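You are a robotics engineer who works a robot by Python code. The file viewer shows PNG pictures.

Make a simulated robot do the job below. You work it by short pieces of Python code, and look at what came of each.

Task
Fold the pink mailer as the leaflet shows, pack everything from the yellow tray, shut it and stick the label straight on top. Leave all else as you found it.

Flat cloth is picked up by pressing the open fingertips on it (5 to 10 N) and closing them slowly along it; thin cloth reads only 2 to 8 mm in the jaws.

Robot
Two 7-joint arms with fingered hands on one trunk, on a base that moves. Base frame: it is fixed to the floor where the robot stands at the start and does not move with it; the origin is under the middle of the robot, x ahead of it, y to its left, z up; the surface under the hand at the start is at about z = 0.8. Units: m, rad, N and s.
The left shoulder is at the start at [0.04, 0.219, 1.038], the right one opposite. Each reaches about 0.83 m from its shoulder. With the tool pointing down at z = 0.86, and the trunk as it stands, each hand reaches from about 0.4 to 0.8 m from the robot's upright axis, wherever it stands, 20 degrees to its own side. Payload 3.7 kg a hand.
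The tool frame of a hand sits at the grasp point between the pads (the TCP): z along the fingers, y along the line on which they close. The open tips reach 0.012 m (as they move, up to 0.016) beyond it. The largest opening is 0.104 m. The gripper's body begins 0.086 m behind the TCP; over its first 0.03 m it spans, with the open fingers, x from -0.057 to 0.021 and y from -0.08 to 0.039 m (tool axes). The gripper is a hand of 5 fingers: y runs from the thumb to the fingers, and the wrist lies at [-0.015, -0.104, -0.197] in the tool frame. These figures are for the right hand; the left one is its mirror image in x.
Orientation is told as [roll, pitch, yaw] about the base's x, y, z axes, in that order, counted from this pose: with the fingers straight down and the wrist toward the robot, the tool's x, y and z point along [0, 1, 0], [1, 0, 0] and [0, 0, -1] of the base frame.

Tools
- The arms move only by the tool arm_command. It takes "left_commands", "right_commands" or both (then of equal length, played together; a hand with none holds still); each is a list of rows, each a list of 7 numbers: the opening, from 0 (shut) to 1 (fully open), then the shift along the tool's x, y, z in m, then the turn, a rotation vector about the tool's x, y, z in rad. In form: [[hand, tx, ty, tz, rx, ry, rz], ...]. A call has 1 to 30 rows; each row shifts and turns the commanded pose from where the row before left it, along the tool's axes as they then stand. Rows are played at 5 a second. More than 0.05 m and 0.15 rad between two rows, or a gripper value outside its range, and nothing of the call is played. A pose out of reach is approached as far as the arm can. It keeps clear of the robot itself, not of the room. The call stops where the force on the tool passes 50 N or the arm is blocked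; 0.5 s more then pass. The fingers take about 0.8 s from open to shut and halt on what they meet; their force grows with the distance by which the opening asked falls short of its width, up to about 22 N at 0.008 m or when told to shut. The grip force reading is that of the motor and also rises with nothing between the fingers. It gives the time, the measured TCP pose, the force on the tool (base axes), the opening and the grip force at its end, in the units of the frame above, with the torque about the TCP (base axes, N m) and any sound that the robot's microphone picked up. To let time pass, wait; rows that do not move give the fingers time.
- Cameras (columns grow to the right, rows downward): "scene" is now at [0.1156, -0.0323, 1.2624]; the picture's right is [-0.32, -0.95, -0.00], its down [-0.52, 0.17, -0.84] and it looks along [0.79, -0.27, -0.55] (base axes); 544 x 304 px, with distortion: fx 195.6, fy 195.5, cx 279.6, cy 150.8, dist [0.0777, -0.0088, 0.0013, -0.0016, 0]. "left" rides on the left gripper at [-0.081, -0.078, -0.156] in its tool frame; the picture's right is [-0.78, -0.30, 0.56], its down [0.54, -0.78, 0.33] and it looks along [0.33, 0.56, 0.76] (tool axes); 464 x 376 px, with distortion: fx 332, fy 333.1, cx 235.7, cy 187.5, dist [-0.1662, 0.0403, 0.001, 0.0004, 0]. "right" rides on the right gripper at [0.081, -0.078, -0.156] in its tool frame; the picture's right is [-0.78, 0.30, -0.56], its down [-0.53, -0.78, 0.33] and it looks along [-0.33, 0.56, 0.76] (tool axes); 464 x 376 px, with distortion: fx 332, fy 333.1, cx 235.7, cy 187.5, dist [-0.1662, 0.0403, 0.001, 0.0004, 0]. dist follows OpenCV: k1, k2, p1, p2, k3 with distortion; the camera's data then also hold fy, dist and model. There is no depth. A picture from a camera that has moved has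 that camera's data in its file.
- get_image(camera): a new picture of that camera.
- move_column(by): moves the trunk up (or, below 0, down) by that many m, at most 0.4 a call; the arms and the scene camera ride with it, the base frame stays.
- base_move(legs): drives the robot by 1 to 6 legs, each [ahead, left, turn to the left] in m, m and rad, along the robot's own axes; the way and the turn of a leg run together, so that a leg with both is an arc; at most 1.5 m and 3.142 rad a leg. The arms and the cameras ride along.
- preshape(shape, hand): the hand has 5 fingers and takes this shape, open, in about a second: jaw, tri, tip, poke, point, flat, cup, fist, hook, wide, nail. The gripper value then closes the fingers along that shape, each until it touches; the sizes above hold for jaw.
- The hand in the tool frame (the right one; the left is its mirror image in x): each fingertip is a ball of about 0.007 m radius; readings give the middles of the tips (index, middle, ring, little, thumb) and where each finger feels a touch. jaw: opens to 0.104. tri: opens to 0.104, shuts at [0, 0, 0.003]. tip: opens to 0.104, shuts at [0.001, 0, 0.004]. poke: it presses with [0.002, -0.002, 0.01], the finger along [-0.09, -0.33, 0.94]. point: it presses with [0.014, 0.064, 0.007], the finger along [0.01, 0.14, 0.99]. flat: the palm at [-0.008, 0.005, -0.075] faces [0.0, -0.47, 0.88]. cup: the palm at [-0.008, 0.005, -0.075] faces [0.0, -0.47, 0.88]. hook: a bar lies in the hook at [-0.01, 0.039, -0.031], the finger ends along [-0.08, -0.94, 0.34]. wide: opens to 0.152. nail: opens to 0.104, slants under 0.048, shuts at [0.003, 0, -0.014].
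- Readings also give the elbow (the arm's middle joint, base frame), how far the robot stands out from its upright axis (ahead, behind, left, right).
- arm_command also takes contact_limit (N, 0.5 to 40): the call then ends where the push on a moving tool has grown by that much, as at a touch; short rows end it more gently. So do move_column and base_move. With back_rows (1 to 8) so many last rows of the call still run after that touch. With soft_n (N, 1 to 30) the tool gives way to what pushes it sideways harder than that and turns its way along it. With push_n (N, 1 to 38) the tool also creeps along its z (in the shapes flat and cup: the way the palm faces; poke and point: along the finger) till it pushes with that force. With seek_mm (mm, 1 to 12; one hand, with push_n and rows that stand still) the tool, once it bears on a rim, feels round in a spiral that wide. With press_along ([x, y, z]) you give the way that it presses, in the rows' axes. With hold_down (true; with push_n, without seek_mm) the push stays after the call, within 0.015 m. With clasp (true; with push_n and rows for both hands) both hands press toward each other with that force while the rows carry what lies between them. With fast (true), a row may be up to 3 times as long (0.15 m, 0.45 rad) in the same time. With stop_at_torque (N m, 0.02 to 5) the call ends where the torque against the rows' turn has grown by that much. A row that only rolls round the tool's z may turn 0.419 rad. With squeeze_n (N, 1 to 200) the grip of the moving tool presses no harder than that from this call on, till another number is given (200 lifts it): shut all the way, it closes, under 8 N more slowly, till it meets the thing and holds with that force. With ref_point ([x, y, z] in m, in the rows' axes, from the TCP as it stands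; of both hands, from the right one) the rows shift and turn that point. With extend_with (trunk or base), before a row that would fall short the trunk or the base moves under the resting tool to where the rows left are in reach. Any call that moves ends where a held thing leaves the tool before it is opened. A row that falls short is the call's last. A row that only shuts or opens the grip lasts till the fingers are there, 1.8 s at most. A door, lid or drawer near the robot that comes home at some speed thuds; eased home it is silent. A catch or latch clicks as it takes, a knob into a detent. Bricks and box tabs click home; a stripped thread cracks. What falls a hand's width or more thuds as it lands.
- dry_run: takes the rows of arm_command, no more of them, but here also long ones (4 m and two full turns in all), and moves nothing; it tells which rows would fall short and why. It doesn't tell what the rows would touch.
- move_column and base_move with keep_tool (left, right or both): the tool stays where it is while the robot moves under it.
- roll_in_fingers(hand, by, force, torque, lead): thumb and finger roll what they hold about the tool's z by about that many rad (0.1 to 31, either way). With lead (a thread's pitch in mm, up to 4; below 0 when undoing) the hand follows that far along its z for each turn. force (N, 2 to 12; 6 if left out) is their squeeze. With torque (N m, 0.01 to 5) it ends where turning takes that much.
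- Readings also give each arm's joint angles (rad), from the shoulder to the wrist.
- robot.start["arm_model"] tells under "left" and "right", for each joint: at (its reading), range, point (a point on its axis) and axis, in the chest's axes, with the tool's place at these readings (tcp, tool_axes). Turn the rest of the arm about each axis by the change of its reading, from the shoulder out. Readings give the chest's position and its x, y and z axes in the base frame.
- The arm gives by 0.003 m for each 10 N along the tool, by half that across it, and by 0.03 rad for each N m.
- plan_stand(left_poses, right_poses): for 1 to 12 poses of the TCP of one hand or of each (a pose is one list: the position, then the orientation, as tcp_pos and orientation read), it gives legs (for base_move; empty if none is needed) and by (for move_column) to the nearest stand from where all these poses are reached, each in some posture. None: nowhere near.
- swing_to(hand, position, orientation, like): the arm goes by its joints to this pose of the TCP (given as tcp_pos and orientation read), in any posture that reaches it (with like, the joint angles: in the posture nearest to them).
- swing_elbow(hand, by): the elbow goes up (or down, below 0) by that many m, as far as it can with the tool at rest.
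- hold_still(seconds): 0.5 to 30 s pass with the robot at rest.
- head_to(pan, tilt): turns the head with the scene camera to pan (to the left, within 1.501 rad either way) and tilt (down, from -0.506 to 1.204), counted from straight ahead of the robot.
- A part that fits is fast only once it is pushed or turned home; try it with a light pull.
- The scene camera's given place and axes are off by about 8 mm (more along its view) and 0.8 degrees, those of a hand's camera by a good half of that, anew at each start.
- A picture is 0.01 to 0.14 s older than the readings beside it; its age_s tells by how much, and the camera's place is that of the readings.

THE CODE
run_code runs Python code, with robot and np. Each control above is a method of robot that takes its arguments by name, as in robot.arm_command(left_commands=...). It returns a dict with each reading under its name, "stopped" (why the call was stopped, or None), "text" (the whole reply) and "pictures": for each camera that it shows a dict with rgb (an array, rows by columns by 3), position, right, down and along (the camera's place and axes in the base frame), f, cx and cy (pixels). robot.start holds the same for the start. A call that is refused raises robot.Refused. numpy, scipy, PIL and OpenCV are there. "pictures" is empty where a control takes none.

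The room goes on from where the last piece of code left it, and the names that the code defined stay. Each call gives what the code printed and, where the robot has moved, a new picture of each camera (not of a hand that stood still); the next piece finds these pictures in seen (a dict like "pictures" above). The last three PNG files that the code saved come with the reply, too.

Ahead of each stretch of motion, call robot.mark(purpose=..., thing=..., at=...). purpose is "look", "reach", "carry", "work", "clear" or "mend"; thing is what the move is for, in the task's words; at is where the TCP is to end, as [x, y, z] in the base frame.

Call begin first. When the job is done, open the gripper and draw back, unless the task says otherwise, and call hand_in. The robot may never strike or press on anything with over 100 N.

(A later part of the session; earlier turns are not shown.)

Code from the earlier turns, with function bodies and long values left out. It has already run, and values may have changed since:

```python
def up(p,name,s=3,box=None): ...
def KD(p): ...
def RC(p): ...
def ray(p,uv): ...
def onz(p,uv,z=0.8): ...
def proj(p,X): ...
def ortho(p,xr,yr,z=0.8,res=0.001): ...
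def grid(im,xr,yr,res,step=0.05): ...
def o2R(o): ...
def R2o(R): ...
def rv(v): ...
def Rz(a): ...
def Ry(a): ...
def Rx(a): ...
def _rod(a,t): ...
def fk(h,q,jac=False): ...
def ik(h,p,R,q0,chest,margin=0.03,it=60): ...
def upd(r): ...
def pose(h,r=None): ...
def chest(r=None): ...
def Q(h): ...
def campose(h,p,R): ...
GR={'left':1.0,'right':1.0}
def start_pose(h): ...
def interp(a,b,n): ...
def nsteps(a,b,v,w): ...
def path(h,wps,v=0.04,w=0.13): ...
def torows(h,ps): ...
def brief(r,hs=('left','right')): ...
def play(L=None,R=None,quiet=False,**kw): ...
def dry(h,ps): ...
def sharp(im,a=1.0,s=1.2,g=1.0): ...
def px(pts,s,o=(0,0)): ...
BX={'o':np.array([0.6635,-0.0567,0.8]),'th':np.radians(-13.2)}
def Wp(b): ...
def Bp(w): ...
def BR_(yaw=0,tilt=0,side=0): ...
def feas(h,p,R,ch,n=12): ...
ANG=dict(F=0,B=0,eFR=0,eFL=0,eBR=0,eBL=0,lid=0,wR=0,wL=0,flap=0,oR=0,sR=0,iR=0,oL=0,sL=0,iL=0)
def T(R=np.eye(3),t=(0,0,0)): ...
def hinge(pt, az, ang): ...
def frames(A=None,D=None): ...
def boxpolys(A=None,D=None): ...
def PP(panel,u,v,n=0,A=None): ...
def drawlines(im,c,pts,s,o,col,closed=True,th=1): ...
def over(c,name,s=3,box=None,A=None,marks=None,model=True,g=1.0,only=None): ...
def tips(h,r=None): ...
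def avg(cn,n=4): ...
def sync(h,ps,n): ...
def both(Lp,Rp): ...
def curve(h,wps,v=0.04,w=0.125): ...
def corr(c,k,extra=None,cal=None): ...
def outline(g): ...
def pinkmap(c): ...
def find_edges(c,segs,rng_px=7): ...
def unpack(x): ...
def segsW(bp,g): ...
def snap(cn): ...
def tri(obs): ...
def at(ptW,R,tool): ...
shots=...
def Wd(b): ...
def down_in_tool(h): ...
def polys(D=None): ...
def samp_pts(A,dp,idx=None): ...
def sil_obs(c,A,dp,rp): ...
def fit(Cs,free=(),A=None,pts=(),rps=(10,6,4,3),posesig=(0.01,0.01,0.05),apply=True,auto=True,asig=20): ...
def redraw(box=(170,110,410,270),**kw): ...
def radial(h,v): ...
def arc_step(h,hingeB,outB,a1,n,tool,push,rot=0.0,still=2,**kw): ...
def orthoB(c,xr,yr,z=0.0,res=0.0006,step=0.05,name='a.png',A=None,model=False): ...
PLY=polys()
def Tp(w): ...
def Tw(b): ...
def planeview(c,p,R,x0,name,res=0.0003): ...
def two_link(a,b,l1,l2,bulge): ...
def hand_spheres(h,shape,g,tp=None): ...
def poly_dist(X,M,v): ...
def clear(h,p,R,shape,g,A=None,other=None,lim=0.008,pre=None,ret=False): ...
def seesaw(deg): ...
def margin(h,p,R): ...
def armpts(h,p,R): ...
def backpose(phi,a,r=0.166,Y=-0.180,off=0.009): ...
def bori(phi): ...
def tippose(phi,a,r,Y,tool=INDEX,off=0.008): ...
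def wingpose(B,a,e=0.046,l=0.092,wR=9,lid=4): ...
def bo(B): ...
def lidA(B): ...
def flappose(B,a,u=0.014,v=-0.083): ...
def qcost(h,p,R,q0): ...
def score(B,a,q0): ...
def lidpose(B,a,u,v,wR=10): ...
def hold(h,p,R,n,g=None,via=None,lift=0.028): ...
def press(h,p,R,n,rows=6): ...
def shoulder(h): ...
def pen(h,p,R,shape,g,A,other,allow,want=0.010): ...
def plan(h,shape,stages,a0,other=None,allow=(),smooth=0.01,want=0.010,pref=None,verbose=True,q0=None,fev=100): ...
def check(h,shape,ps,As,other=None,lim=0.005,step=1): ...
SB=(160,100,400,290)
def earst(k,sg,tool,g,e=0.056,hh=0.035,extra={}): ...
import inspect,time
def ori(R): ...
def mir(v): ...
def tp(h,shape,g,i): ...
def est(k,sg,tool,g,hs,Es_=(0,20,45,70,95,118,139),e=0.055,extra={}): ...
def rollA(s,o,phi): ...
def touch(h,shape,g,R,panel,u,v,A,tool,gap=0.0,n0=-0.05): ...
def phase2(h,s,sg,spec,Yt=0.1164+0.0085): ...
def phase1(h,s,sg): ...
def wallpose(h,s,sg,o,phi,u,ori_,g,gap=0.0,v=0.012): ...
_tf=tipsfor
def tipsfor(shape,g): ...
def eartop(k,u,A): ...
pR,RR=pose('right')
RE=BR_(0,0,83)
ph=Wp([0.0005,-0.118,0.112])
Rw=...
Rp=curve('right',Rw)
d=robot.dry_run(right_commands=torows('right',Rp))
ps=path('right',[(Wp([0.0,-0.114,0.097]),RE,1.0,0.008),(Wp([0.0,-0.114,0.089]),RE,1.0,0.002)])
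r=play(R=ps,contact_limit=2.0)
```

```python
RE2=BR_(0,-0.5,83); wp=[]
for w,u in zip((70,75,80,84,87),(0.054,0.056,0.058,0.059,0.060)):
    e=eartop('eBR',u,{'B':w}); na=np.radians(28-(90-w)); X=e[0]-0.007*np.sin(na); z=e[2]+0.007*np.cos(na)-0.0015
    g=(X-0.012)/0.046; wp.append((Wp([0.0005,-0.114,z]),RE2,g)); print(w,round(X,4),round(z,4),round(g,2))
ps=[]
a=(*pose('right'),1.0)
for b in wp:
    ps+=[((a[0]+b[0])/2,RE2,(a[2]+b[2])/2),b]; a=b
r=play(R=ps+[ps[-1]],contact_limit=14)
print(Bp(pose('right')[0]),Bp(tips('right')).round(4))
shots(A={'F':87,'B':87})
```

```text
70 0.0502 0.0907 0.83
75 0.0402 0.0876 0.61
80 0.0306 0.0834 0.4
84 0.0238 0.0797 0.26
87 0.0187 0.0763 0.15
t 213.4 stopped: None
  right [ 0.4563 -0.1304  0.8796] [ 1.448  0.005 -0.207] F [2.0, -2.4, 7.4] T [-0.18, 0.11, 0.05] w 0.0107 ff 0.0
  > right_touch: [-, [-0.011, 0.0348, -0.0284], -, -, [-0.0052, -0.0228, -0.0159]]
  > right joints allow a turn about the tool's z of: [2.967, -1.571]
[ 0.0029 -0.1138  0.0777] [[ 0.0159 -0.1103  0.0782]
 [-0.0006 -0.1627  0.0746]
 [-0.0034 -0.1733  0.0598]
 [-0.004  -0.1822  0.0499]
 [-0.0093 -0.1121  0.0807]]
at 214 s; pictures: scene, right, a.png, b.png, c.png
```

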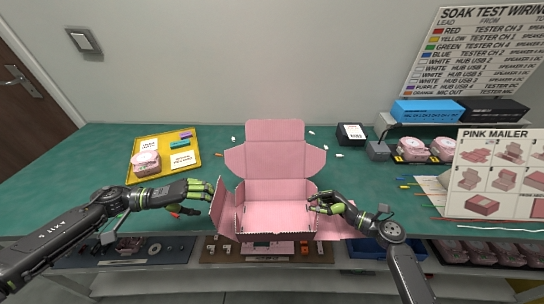

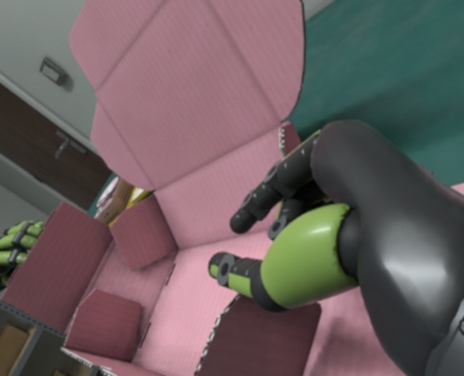

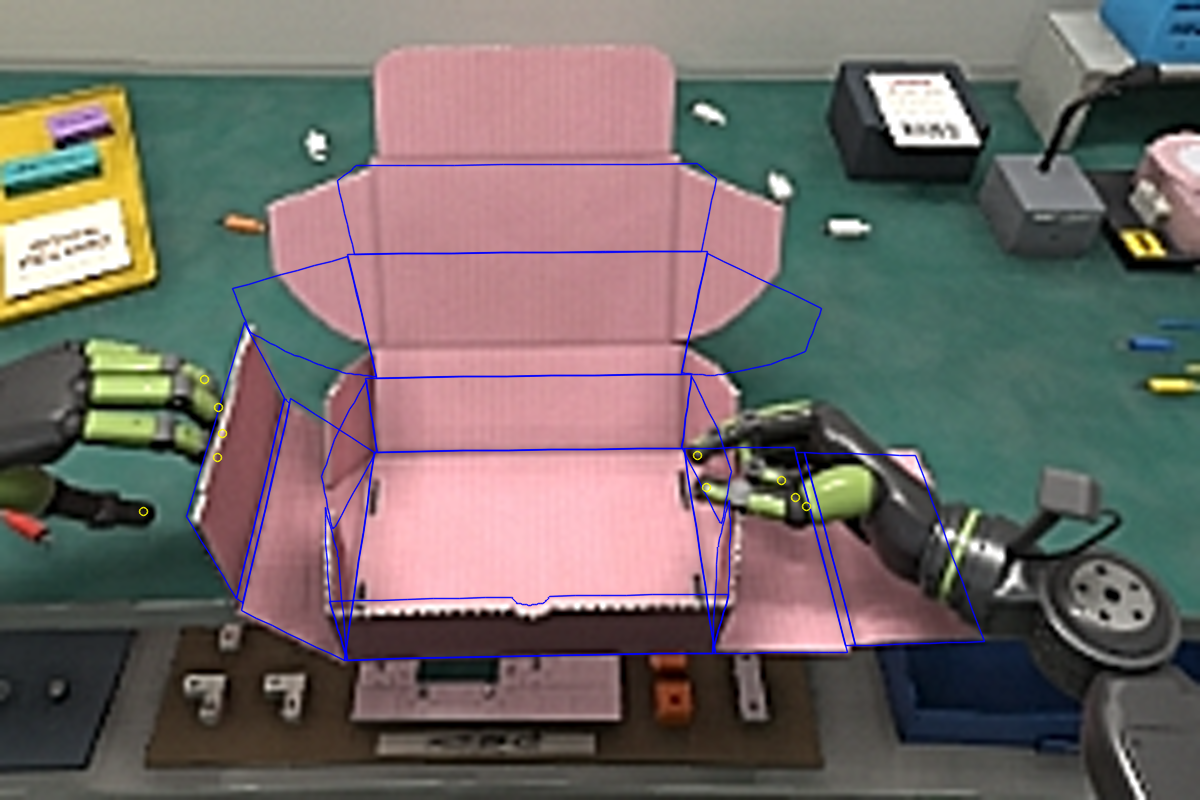

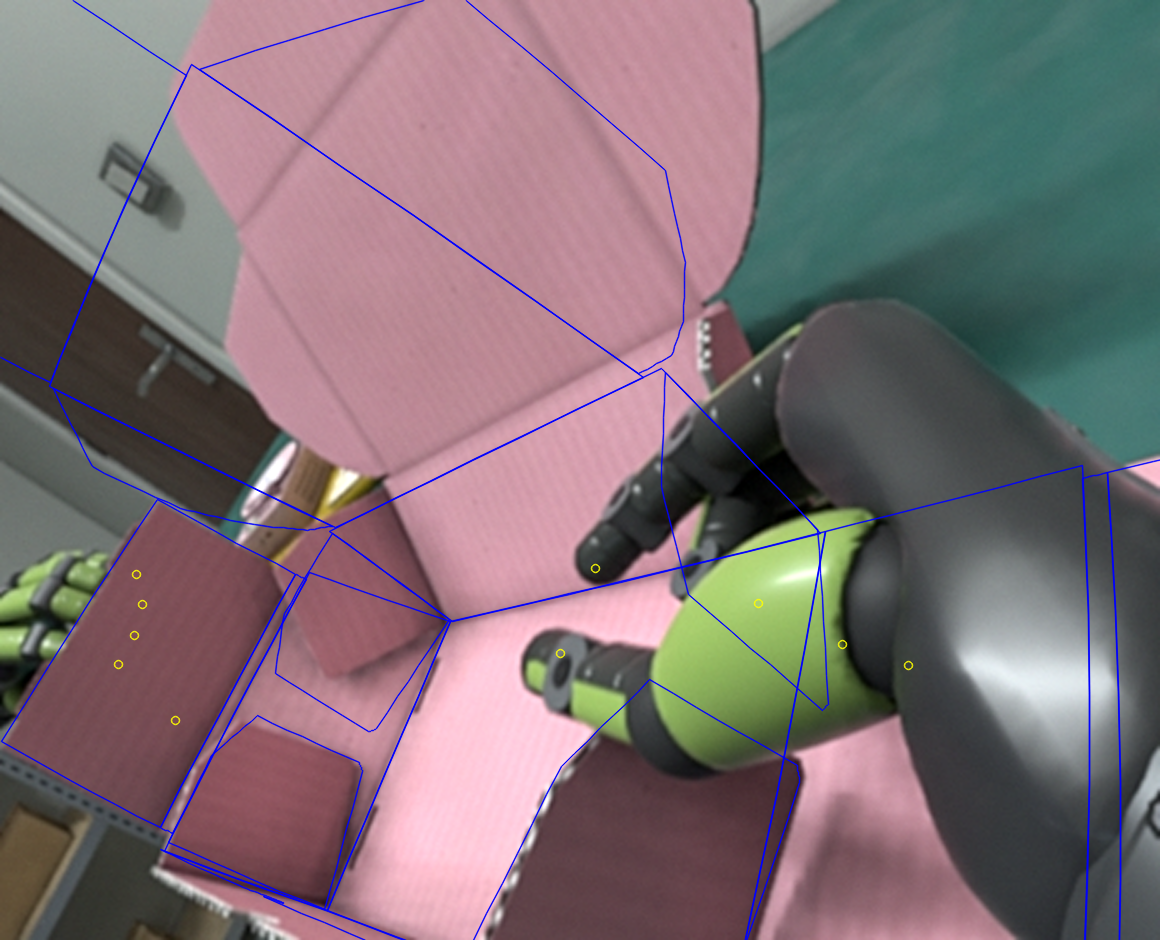

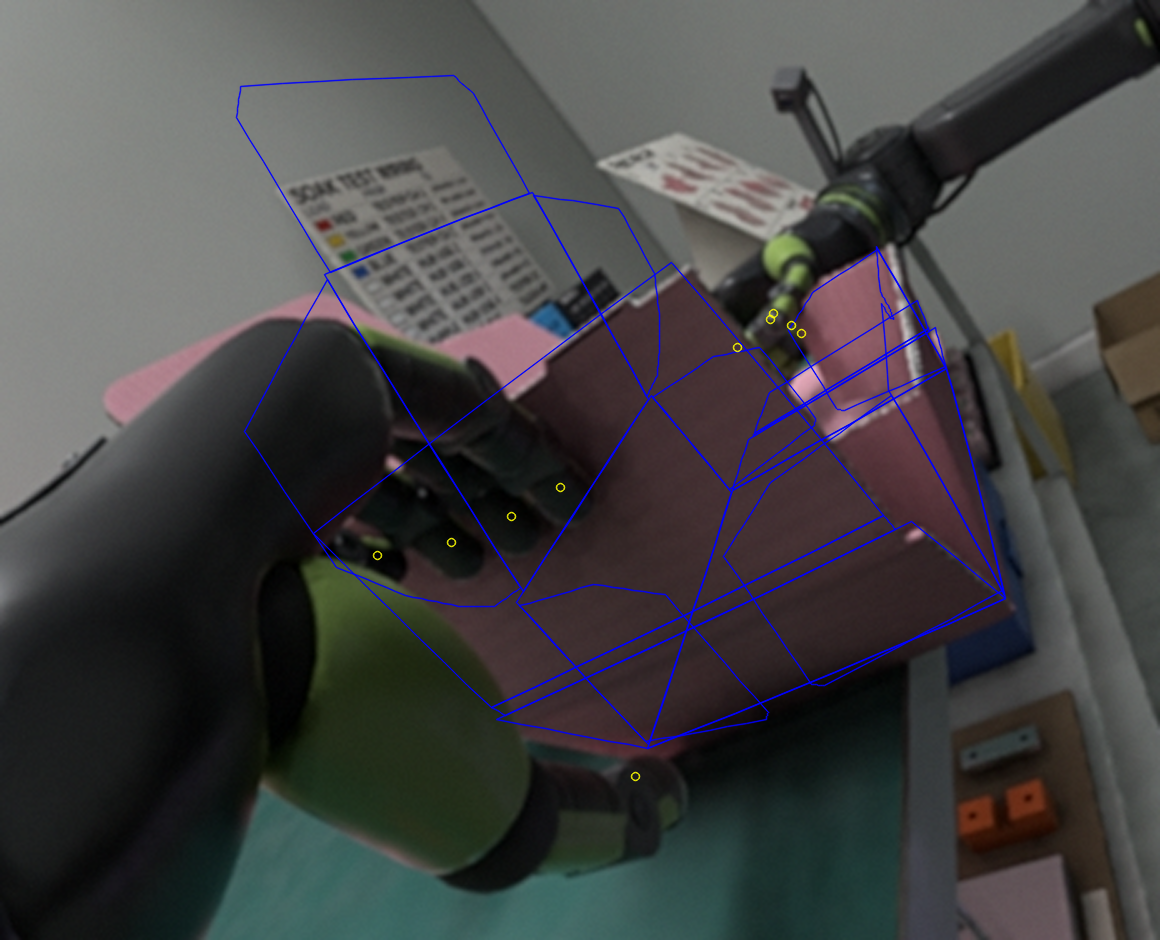

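```python
A=fit(list(C.values()),['B','lid','eBR','eBL','F'],A={'F':84,'B':54,'eBR':68},posesig=(0.002,0.002,0.01),asig=8,apply=False)
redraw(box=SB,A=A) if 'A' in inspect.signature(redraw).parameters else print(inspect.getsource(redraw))
pR,RR=pose('right'); print('touch',Bp(pR+RR@[-0.011,0.0348,-0.0284]),Bp(pR+RR@[-0.0052,-0.0228,-0.0159]))
for u in (0.045,0.058,0.0705): print(eartop('eBR',u,A),eartop('eFR',u,A))
```

```text
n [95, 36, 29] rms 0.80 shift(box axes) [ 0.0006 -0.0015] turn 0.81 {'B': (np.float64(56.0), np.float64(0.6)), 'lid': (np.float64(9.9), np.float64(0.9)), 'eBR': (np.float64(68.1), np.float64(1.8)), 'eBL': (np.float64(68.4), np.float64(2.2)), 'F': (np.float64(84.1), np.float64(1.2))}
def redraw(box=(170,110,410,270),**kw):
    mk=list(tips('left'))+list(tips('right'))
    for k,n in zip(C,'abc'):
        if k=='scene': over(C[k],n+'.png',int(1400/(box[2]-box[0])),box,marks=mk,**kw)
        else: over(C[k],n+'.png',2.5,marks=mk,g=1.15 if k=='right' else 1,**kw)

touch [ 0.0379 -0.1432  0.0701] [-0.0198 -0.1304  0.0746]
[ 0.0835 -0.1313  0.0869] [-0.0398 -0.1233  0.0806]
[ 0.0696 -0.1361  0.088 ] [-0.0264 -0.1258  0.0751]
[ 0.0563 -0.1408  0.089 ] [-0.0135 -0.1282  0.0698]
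at 214 s; pictures: none, as the robot has not moved
```

```python
mk=list(tips('right'))+[pR+RR@[-0.011,0.0348,-0.0284]]
cs=avg('scene',4); over(cs,'a.png',14,(280,160,360,230),A=A,marks=mk)
cr=avg('right',3); over(cr,'b.png',5,(200,90,420,300),A=A,marks=mk,g=1.4)
cl=avg('left',3); over(cl,'c.png',8,(250,70,400,200),A=A,marks=mk,g=1.2)
```

```text
at 214 s; pictures: a.png, b.png, c.png
```

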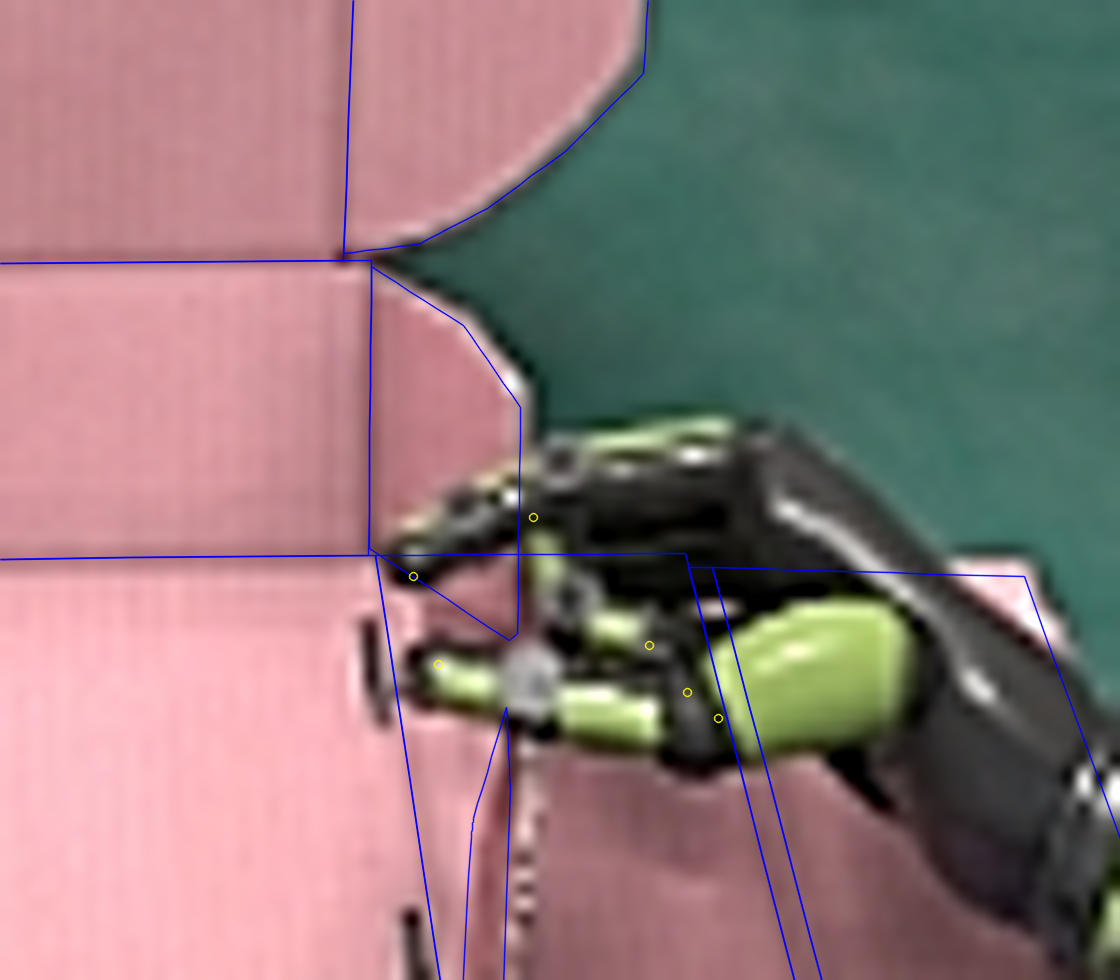

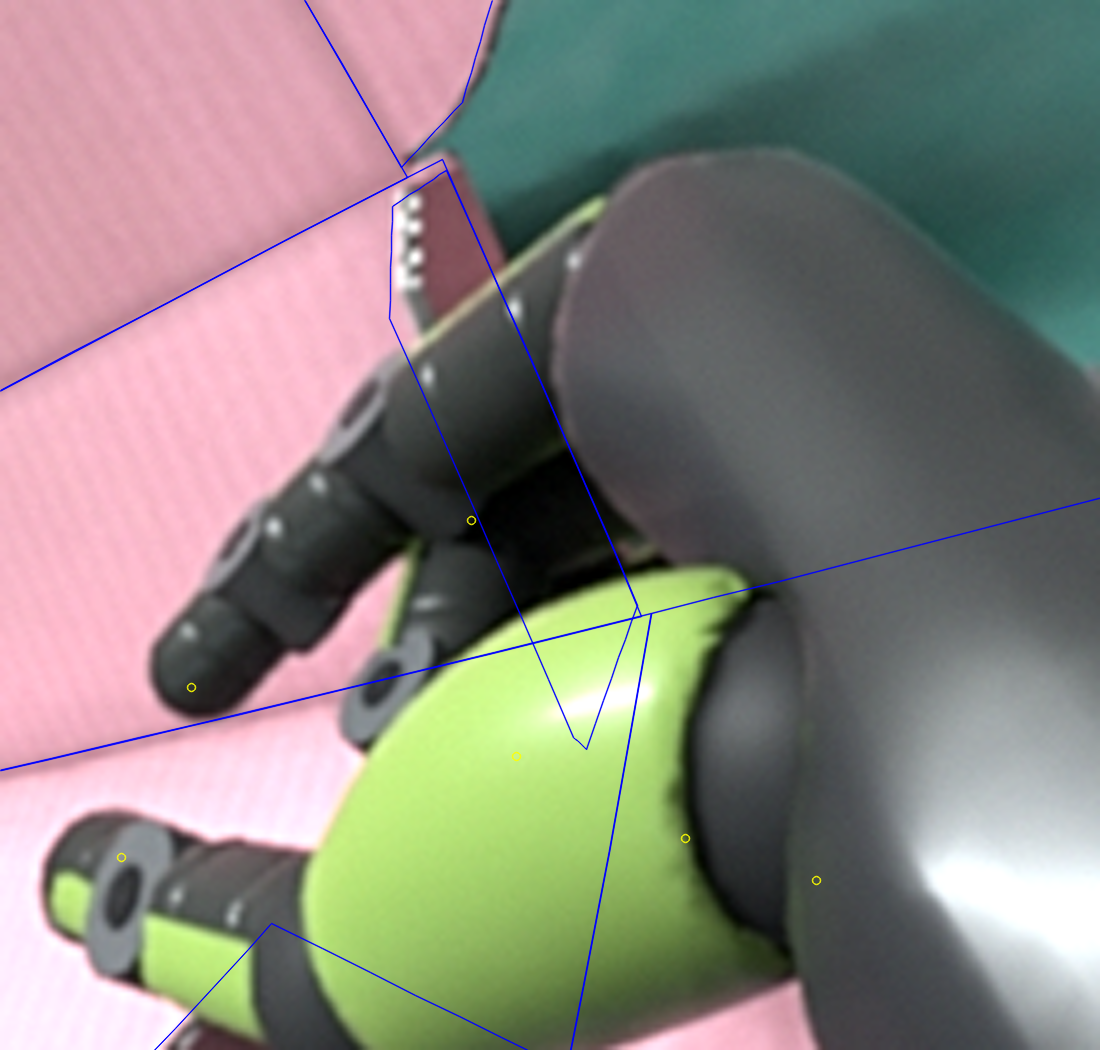

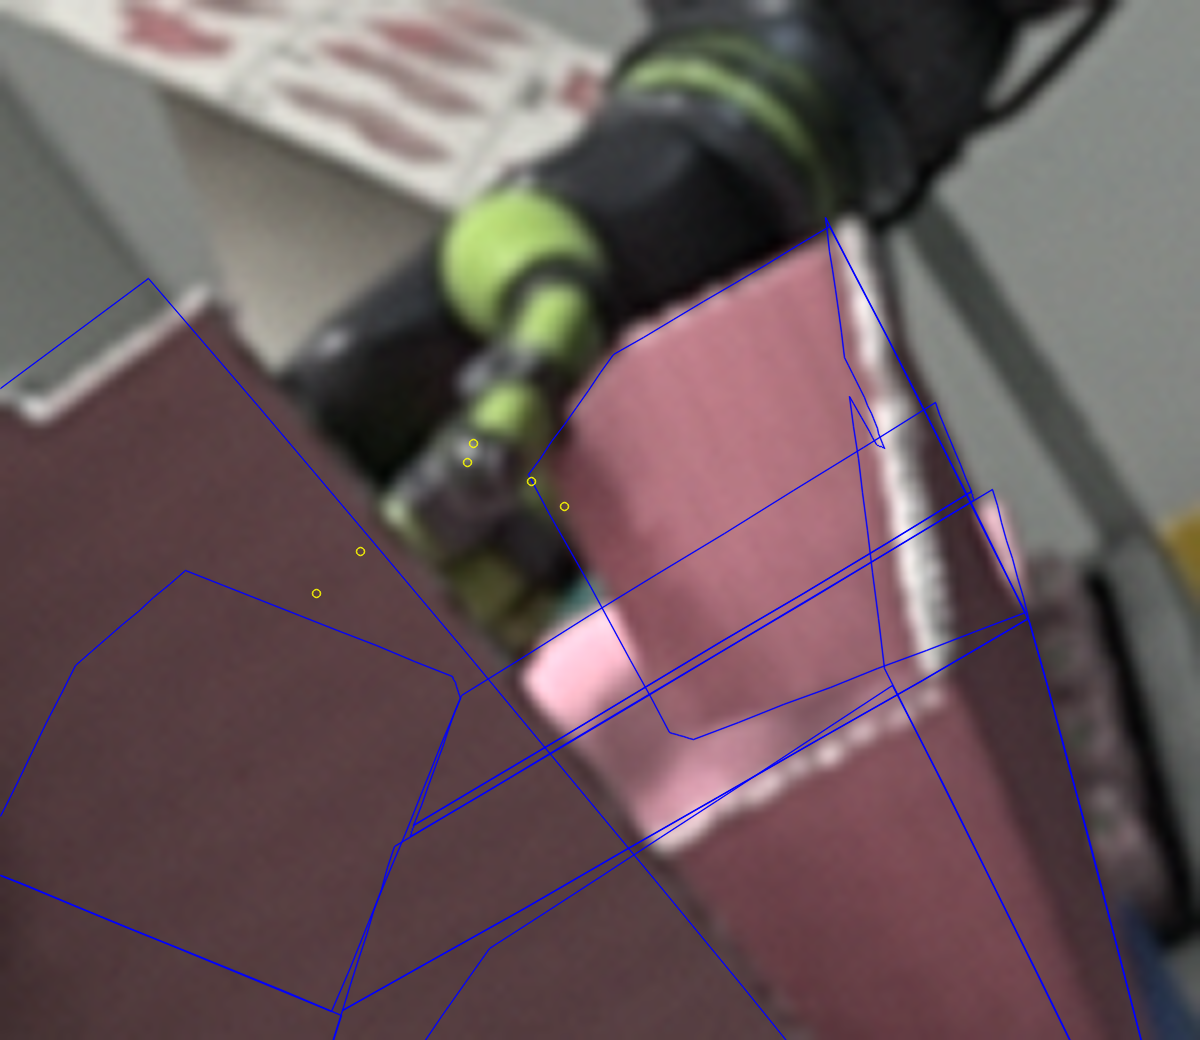

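```python
robot.mark(purpose='mend',thing='right ears of the pink mailer, fresh hold clear of the knuckle',at=Wp([0.007,-0.124,0.102]).tolist())
RE3=BR_(-2,-0.5,84)
ps=path('right',[(Wp([0.001,-0.116,0.088]),RE2,0.25,0.01),(Wp([0.003,-0.122,0.101]),RE3,0.55,0.01),(Wp([0.007,-0.124,0.102]),RE3,1.0,0.003)])
r=play(R=ps)
print(Bp(pose('right')[0]),Bp(tips('right')).round(4))
shots()
A=fit(list(C.values()),['B','lid','eBR','eBL','F'],A={'F':76,'B':63,'eBR':69},posesig=(0.002,0.002,0.01),asig=8,apply=True)
redraw(box=SB)
for u in (0.045,0.058,0.0705): print(eartop('eBR',u,A),eartop('eFR',u,A))
```

```text
t 215.5 stopped: None
  right [ 0.4575 -0.1409  0.9016] [ 1.461  0.007 -0.247] F [0.4, 1.0, -0.7] T [0.02, -0.02, -0.01] w 0.0961 ff 0.2
  > right joints allow a turn about the tool's z of: [2.967, -1.745]
[ 0.0063 -0.1239  0.0997] [[ 0.0621 -0.1224  0.099 ]
 [ 0.0017 -0.1719  0.0959]
 [-0.0028 -0.1816  0.0804]
 [-0.0044 -0.189   0.0712]
 [-0.053  -0.1203  0.0984]]
n [97, 44, 39] rms 0.79 shift(box axes) [ 0.0001 -0.0014] turn 0.78 {'B': (np.float64(55.6), np.float64(0.7)), 'lid': (np.float64(8.7), np.float64(1.1)), 'eBR': (np.float64(66.3), np.float64(2.0)), 'eBL': (np.float64(67.7), np.float64(2.2)), 'F': (np.float64(68.5), np.float64(0.5))}
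[ 0.0845 -0.1326  0.0866] [-0.0626 -0.1233  0.0874]
[ 0.0708 -0.1378  0.0876] [-0.0482 -0.1258  0.0857]
[ 0.0576 -0.1428  0.0886] [-0.0343 -0.1282  0.0841]
at 216 s; pictures: scene, right, a.png, b.png, c.png
```

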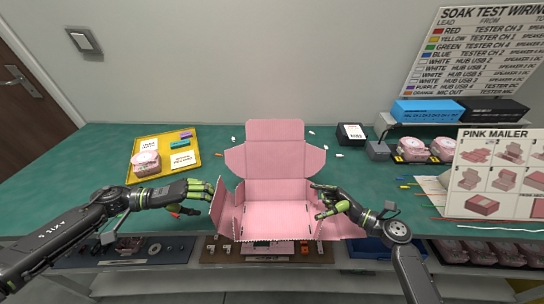

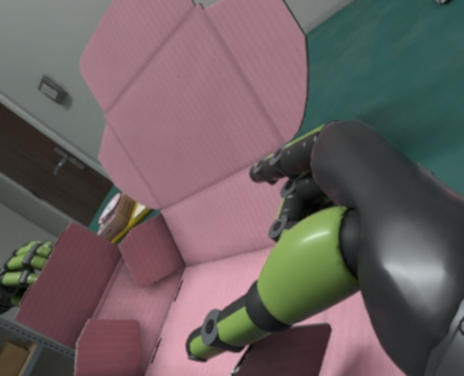

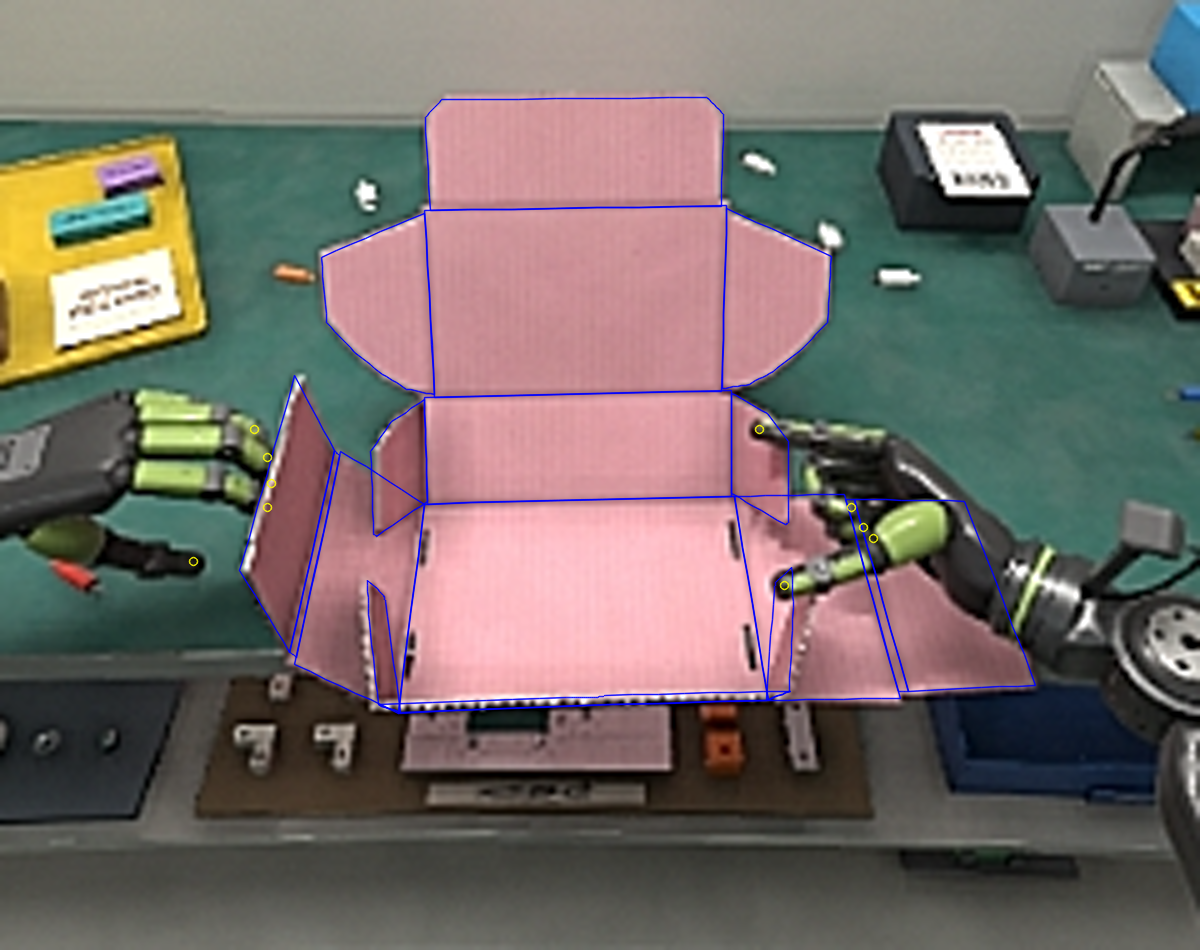

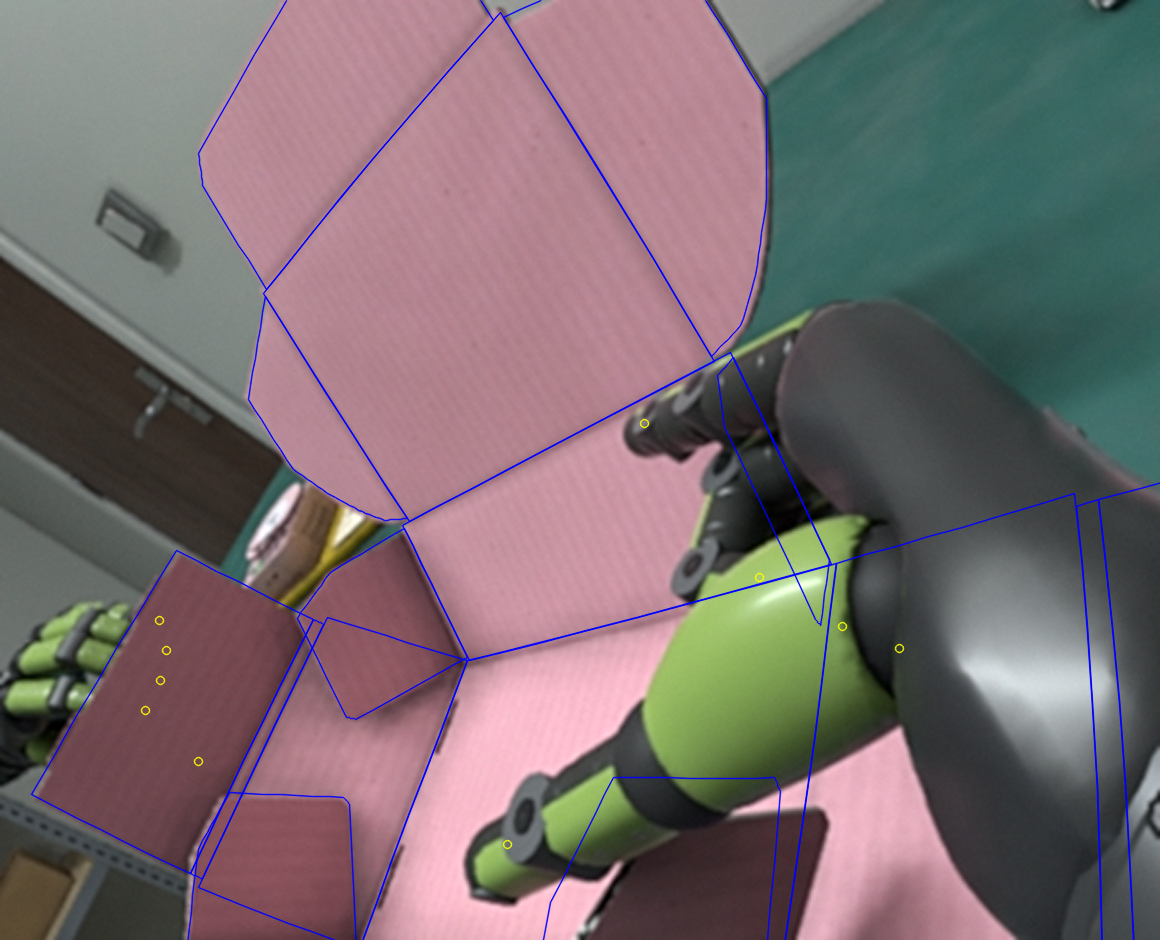

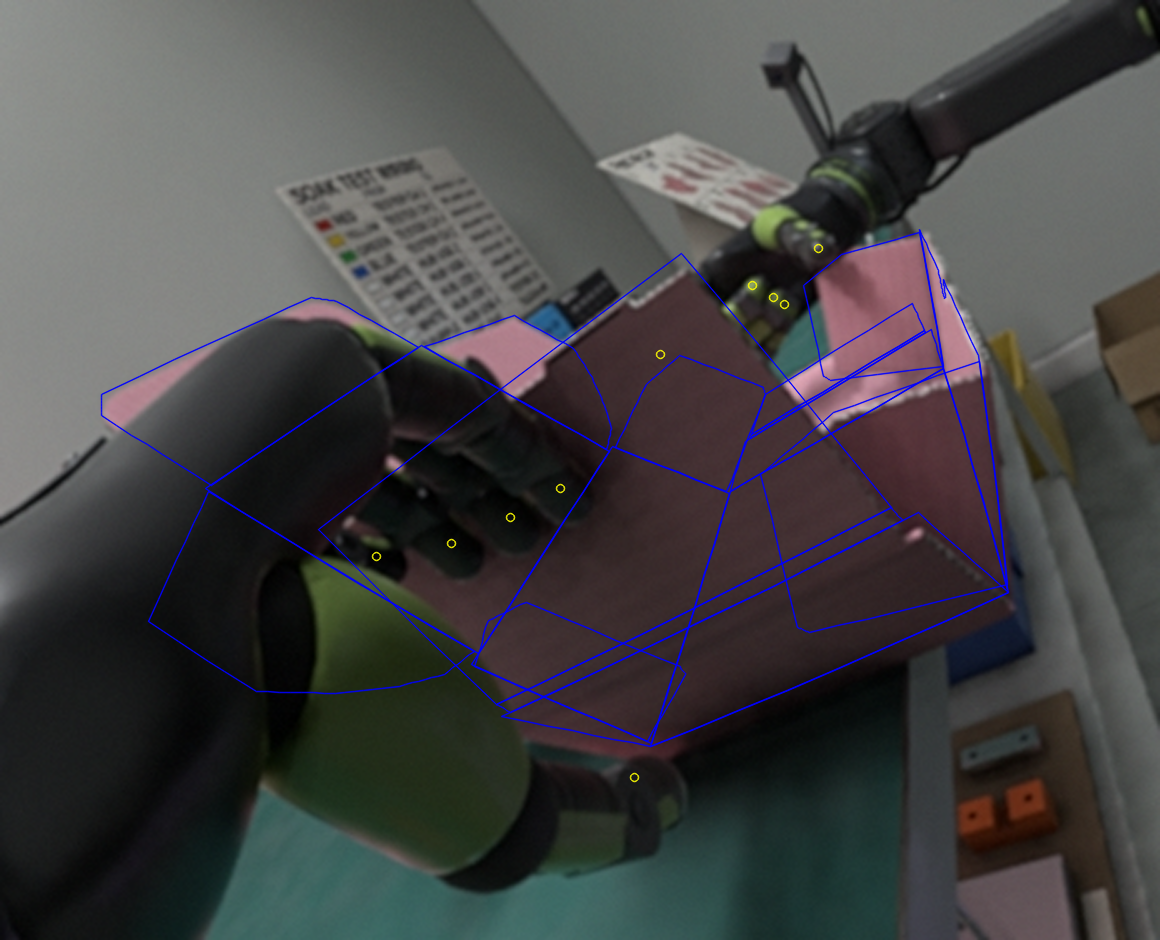

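```python
BX['th']-=np.radians(0.3)
sgF=np.sign(PLY['eFR'][1][1]); sgB=np.sign(PLY['eBR'][1][1])
for e in (55,60,65,70):
    A_={'eFR':e}
    print(e,(proj(C['right'],PP('eFR',0.069,sgF*0.003,0,A_))*2.5).round(),(proj(C['left'],PP('eFR',0.0705,sgF*0.062,0,A_))*2.5).round(),(proj(C['left'],PP('eFR',0.069,sgF*0.003,0,A_))*2.5).round(),((proj(C['scene'],PP('eFR',0.0705,sgF*0.062,0,A_))-[160,100])*5).round())
ANG['eFR']=60
cs=avg('scene',4); over(cs,'a.png',14,(280,160,360,240),marks=list(tips('right')))
over(C['right'],'b.png',2.5,marks=list(tips('right')),g=1.3)
pR,RR=pose('right'); print(Bp(pR))
```

```text
55 [[868. 827.]] [[824. 270.]] [[845. 360.]] [[836. 585.]]
60 [[848. 814.]] [[818. 273.]] [[840. 364.]] [[826. 579.]]
65 [[829. 803.]] [[813. 276.]] [[835. 367.]] [[817. 574.]]
70 [[810. 794.]] [[809. 279.]] [[832. 371.]] [[807. 570.]]
[ 0.0052 -0.1225  0.0997]
at 216 s; pictures: a.png, b.png
```

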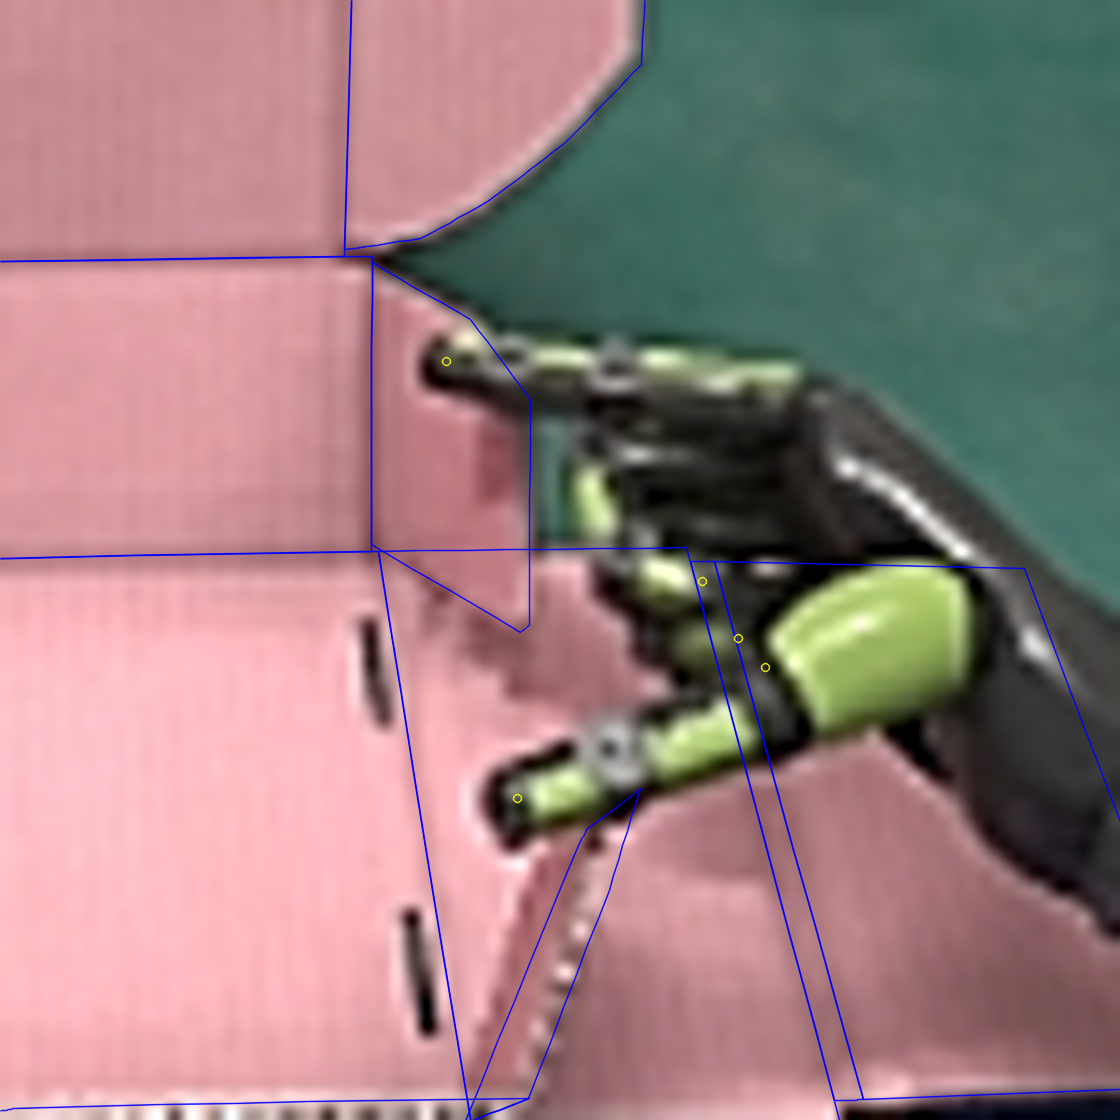

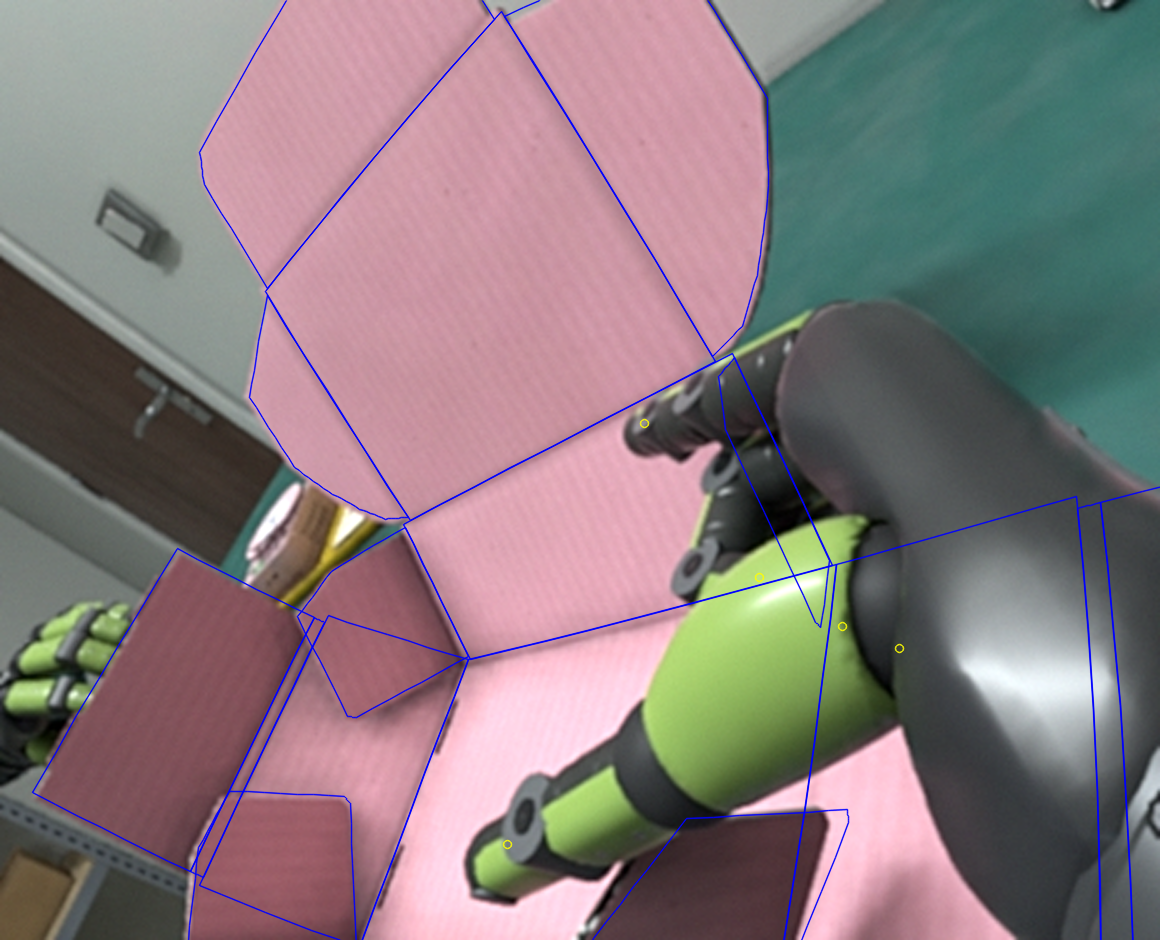

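```python
ANG['eFR']=64
robot.mark(purpose='work',thing='right ears of the pink mailer, drawing the front and back walls upright',at=Wp([0,-0.128,0.078]).tolist())
RE4=BR_(-1,-2.0,86)
ps=path('right',[(Wp([0.014,-0.130,0.0985]),RE4,1.0,0.006),(Wp([0.014,-0.130,0.090]),RE4,1.0,0.0015)])
r=play(R=ps,contact_limit=3.0)
p1=Bp(pose('right')[0]); print(p1,Bp(tips('right')).round(4))
print([l for l in r['text'].split('\n') if 'touch' in l])
shots()
```

```text
off right [-0.0012 -0.0001  0.0036] 0.006
t 218.1 stopped: stopped in row 8 (right hand): the force on the tool changed by as much as was asked; the commanded pose now lies on the row's line, as far along as the tool got
  right [ 0.4634 -0.1501  0.8955] [ 1.498  0.032 -0.225] F [-1.0, -1.0, 3.4] T [-0.08, -0.11, -0.04] w 0.0977 ff 0.1
  > right_touch: [[-0.0033, 0.0527, -0.0111], -, -, -, -]
  > right joints allow a turn about the tool's z of: [2.793, -1.396]
  > stopped in row 8 (right hand): the force on the tool changed by as much as was asked; the commanded pose now lies on the row's line, as far along as the tool got
[ 0.0129 -0.1303  0.0936] [[ 0.073  -0.129   0.0925]
 [ 0.0088 -0.1783  0.0881]
 [ 0.004  -0.1875  0.0723]
 [ 0.0022 -0.1945  0.063 ]
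 [-0.0473 -0.1264  0.0954]]
['right_touch: [[-0.0033, 0.0527, -0.0111], -, -, -, -]']
at 219 s; pictures: scene, right, a.png, b.png, c.png
```

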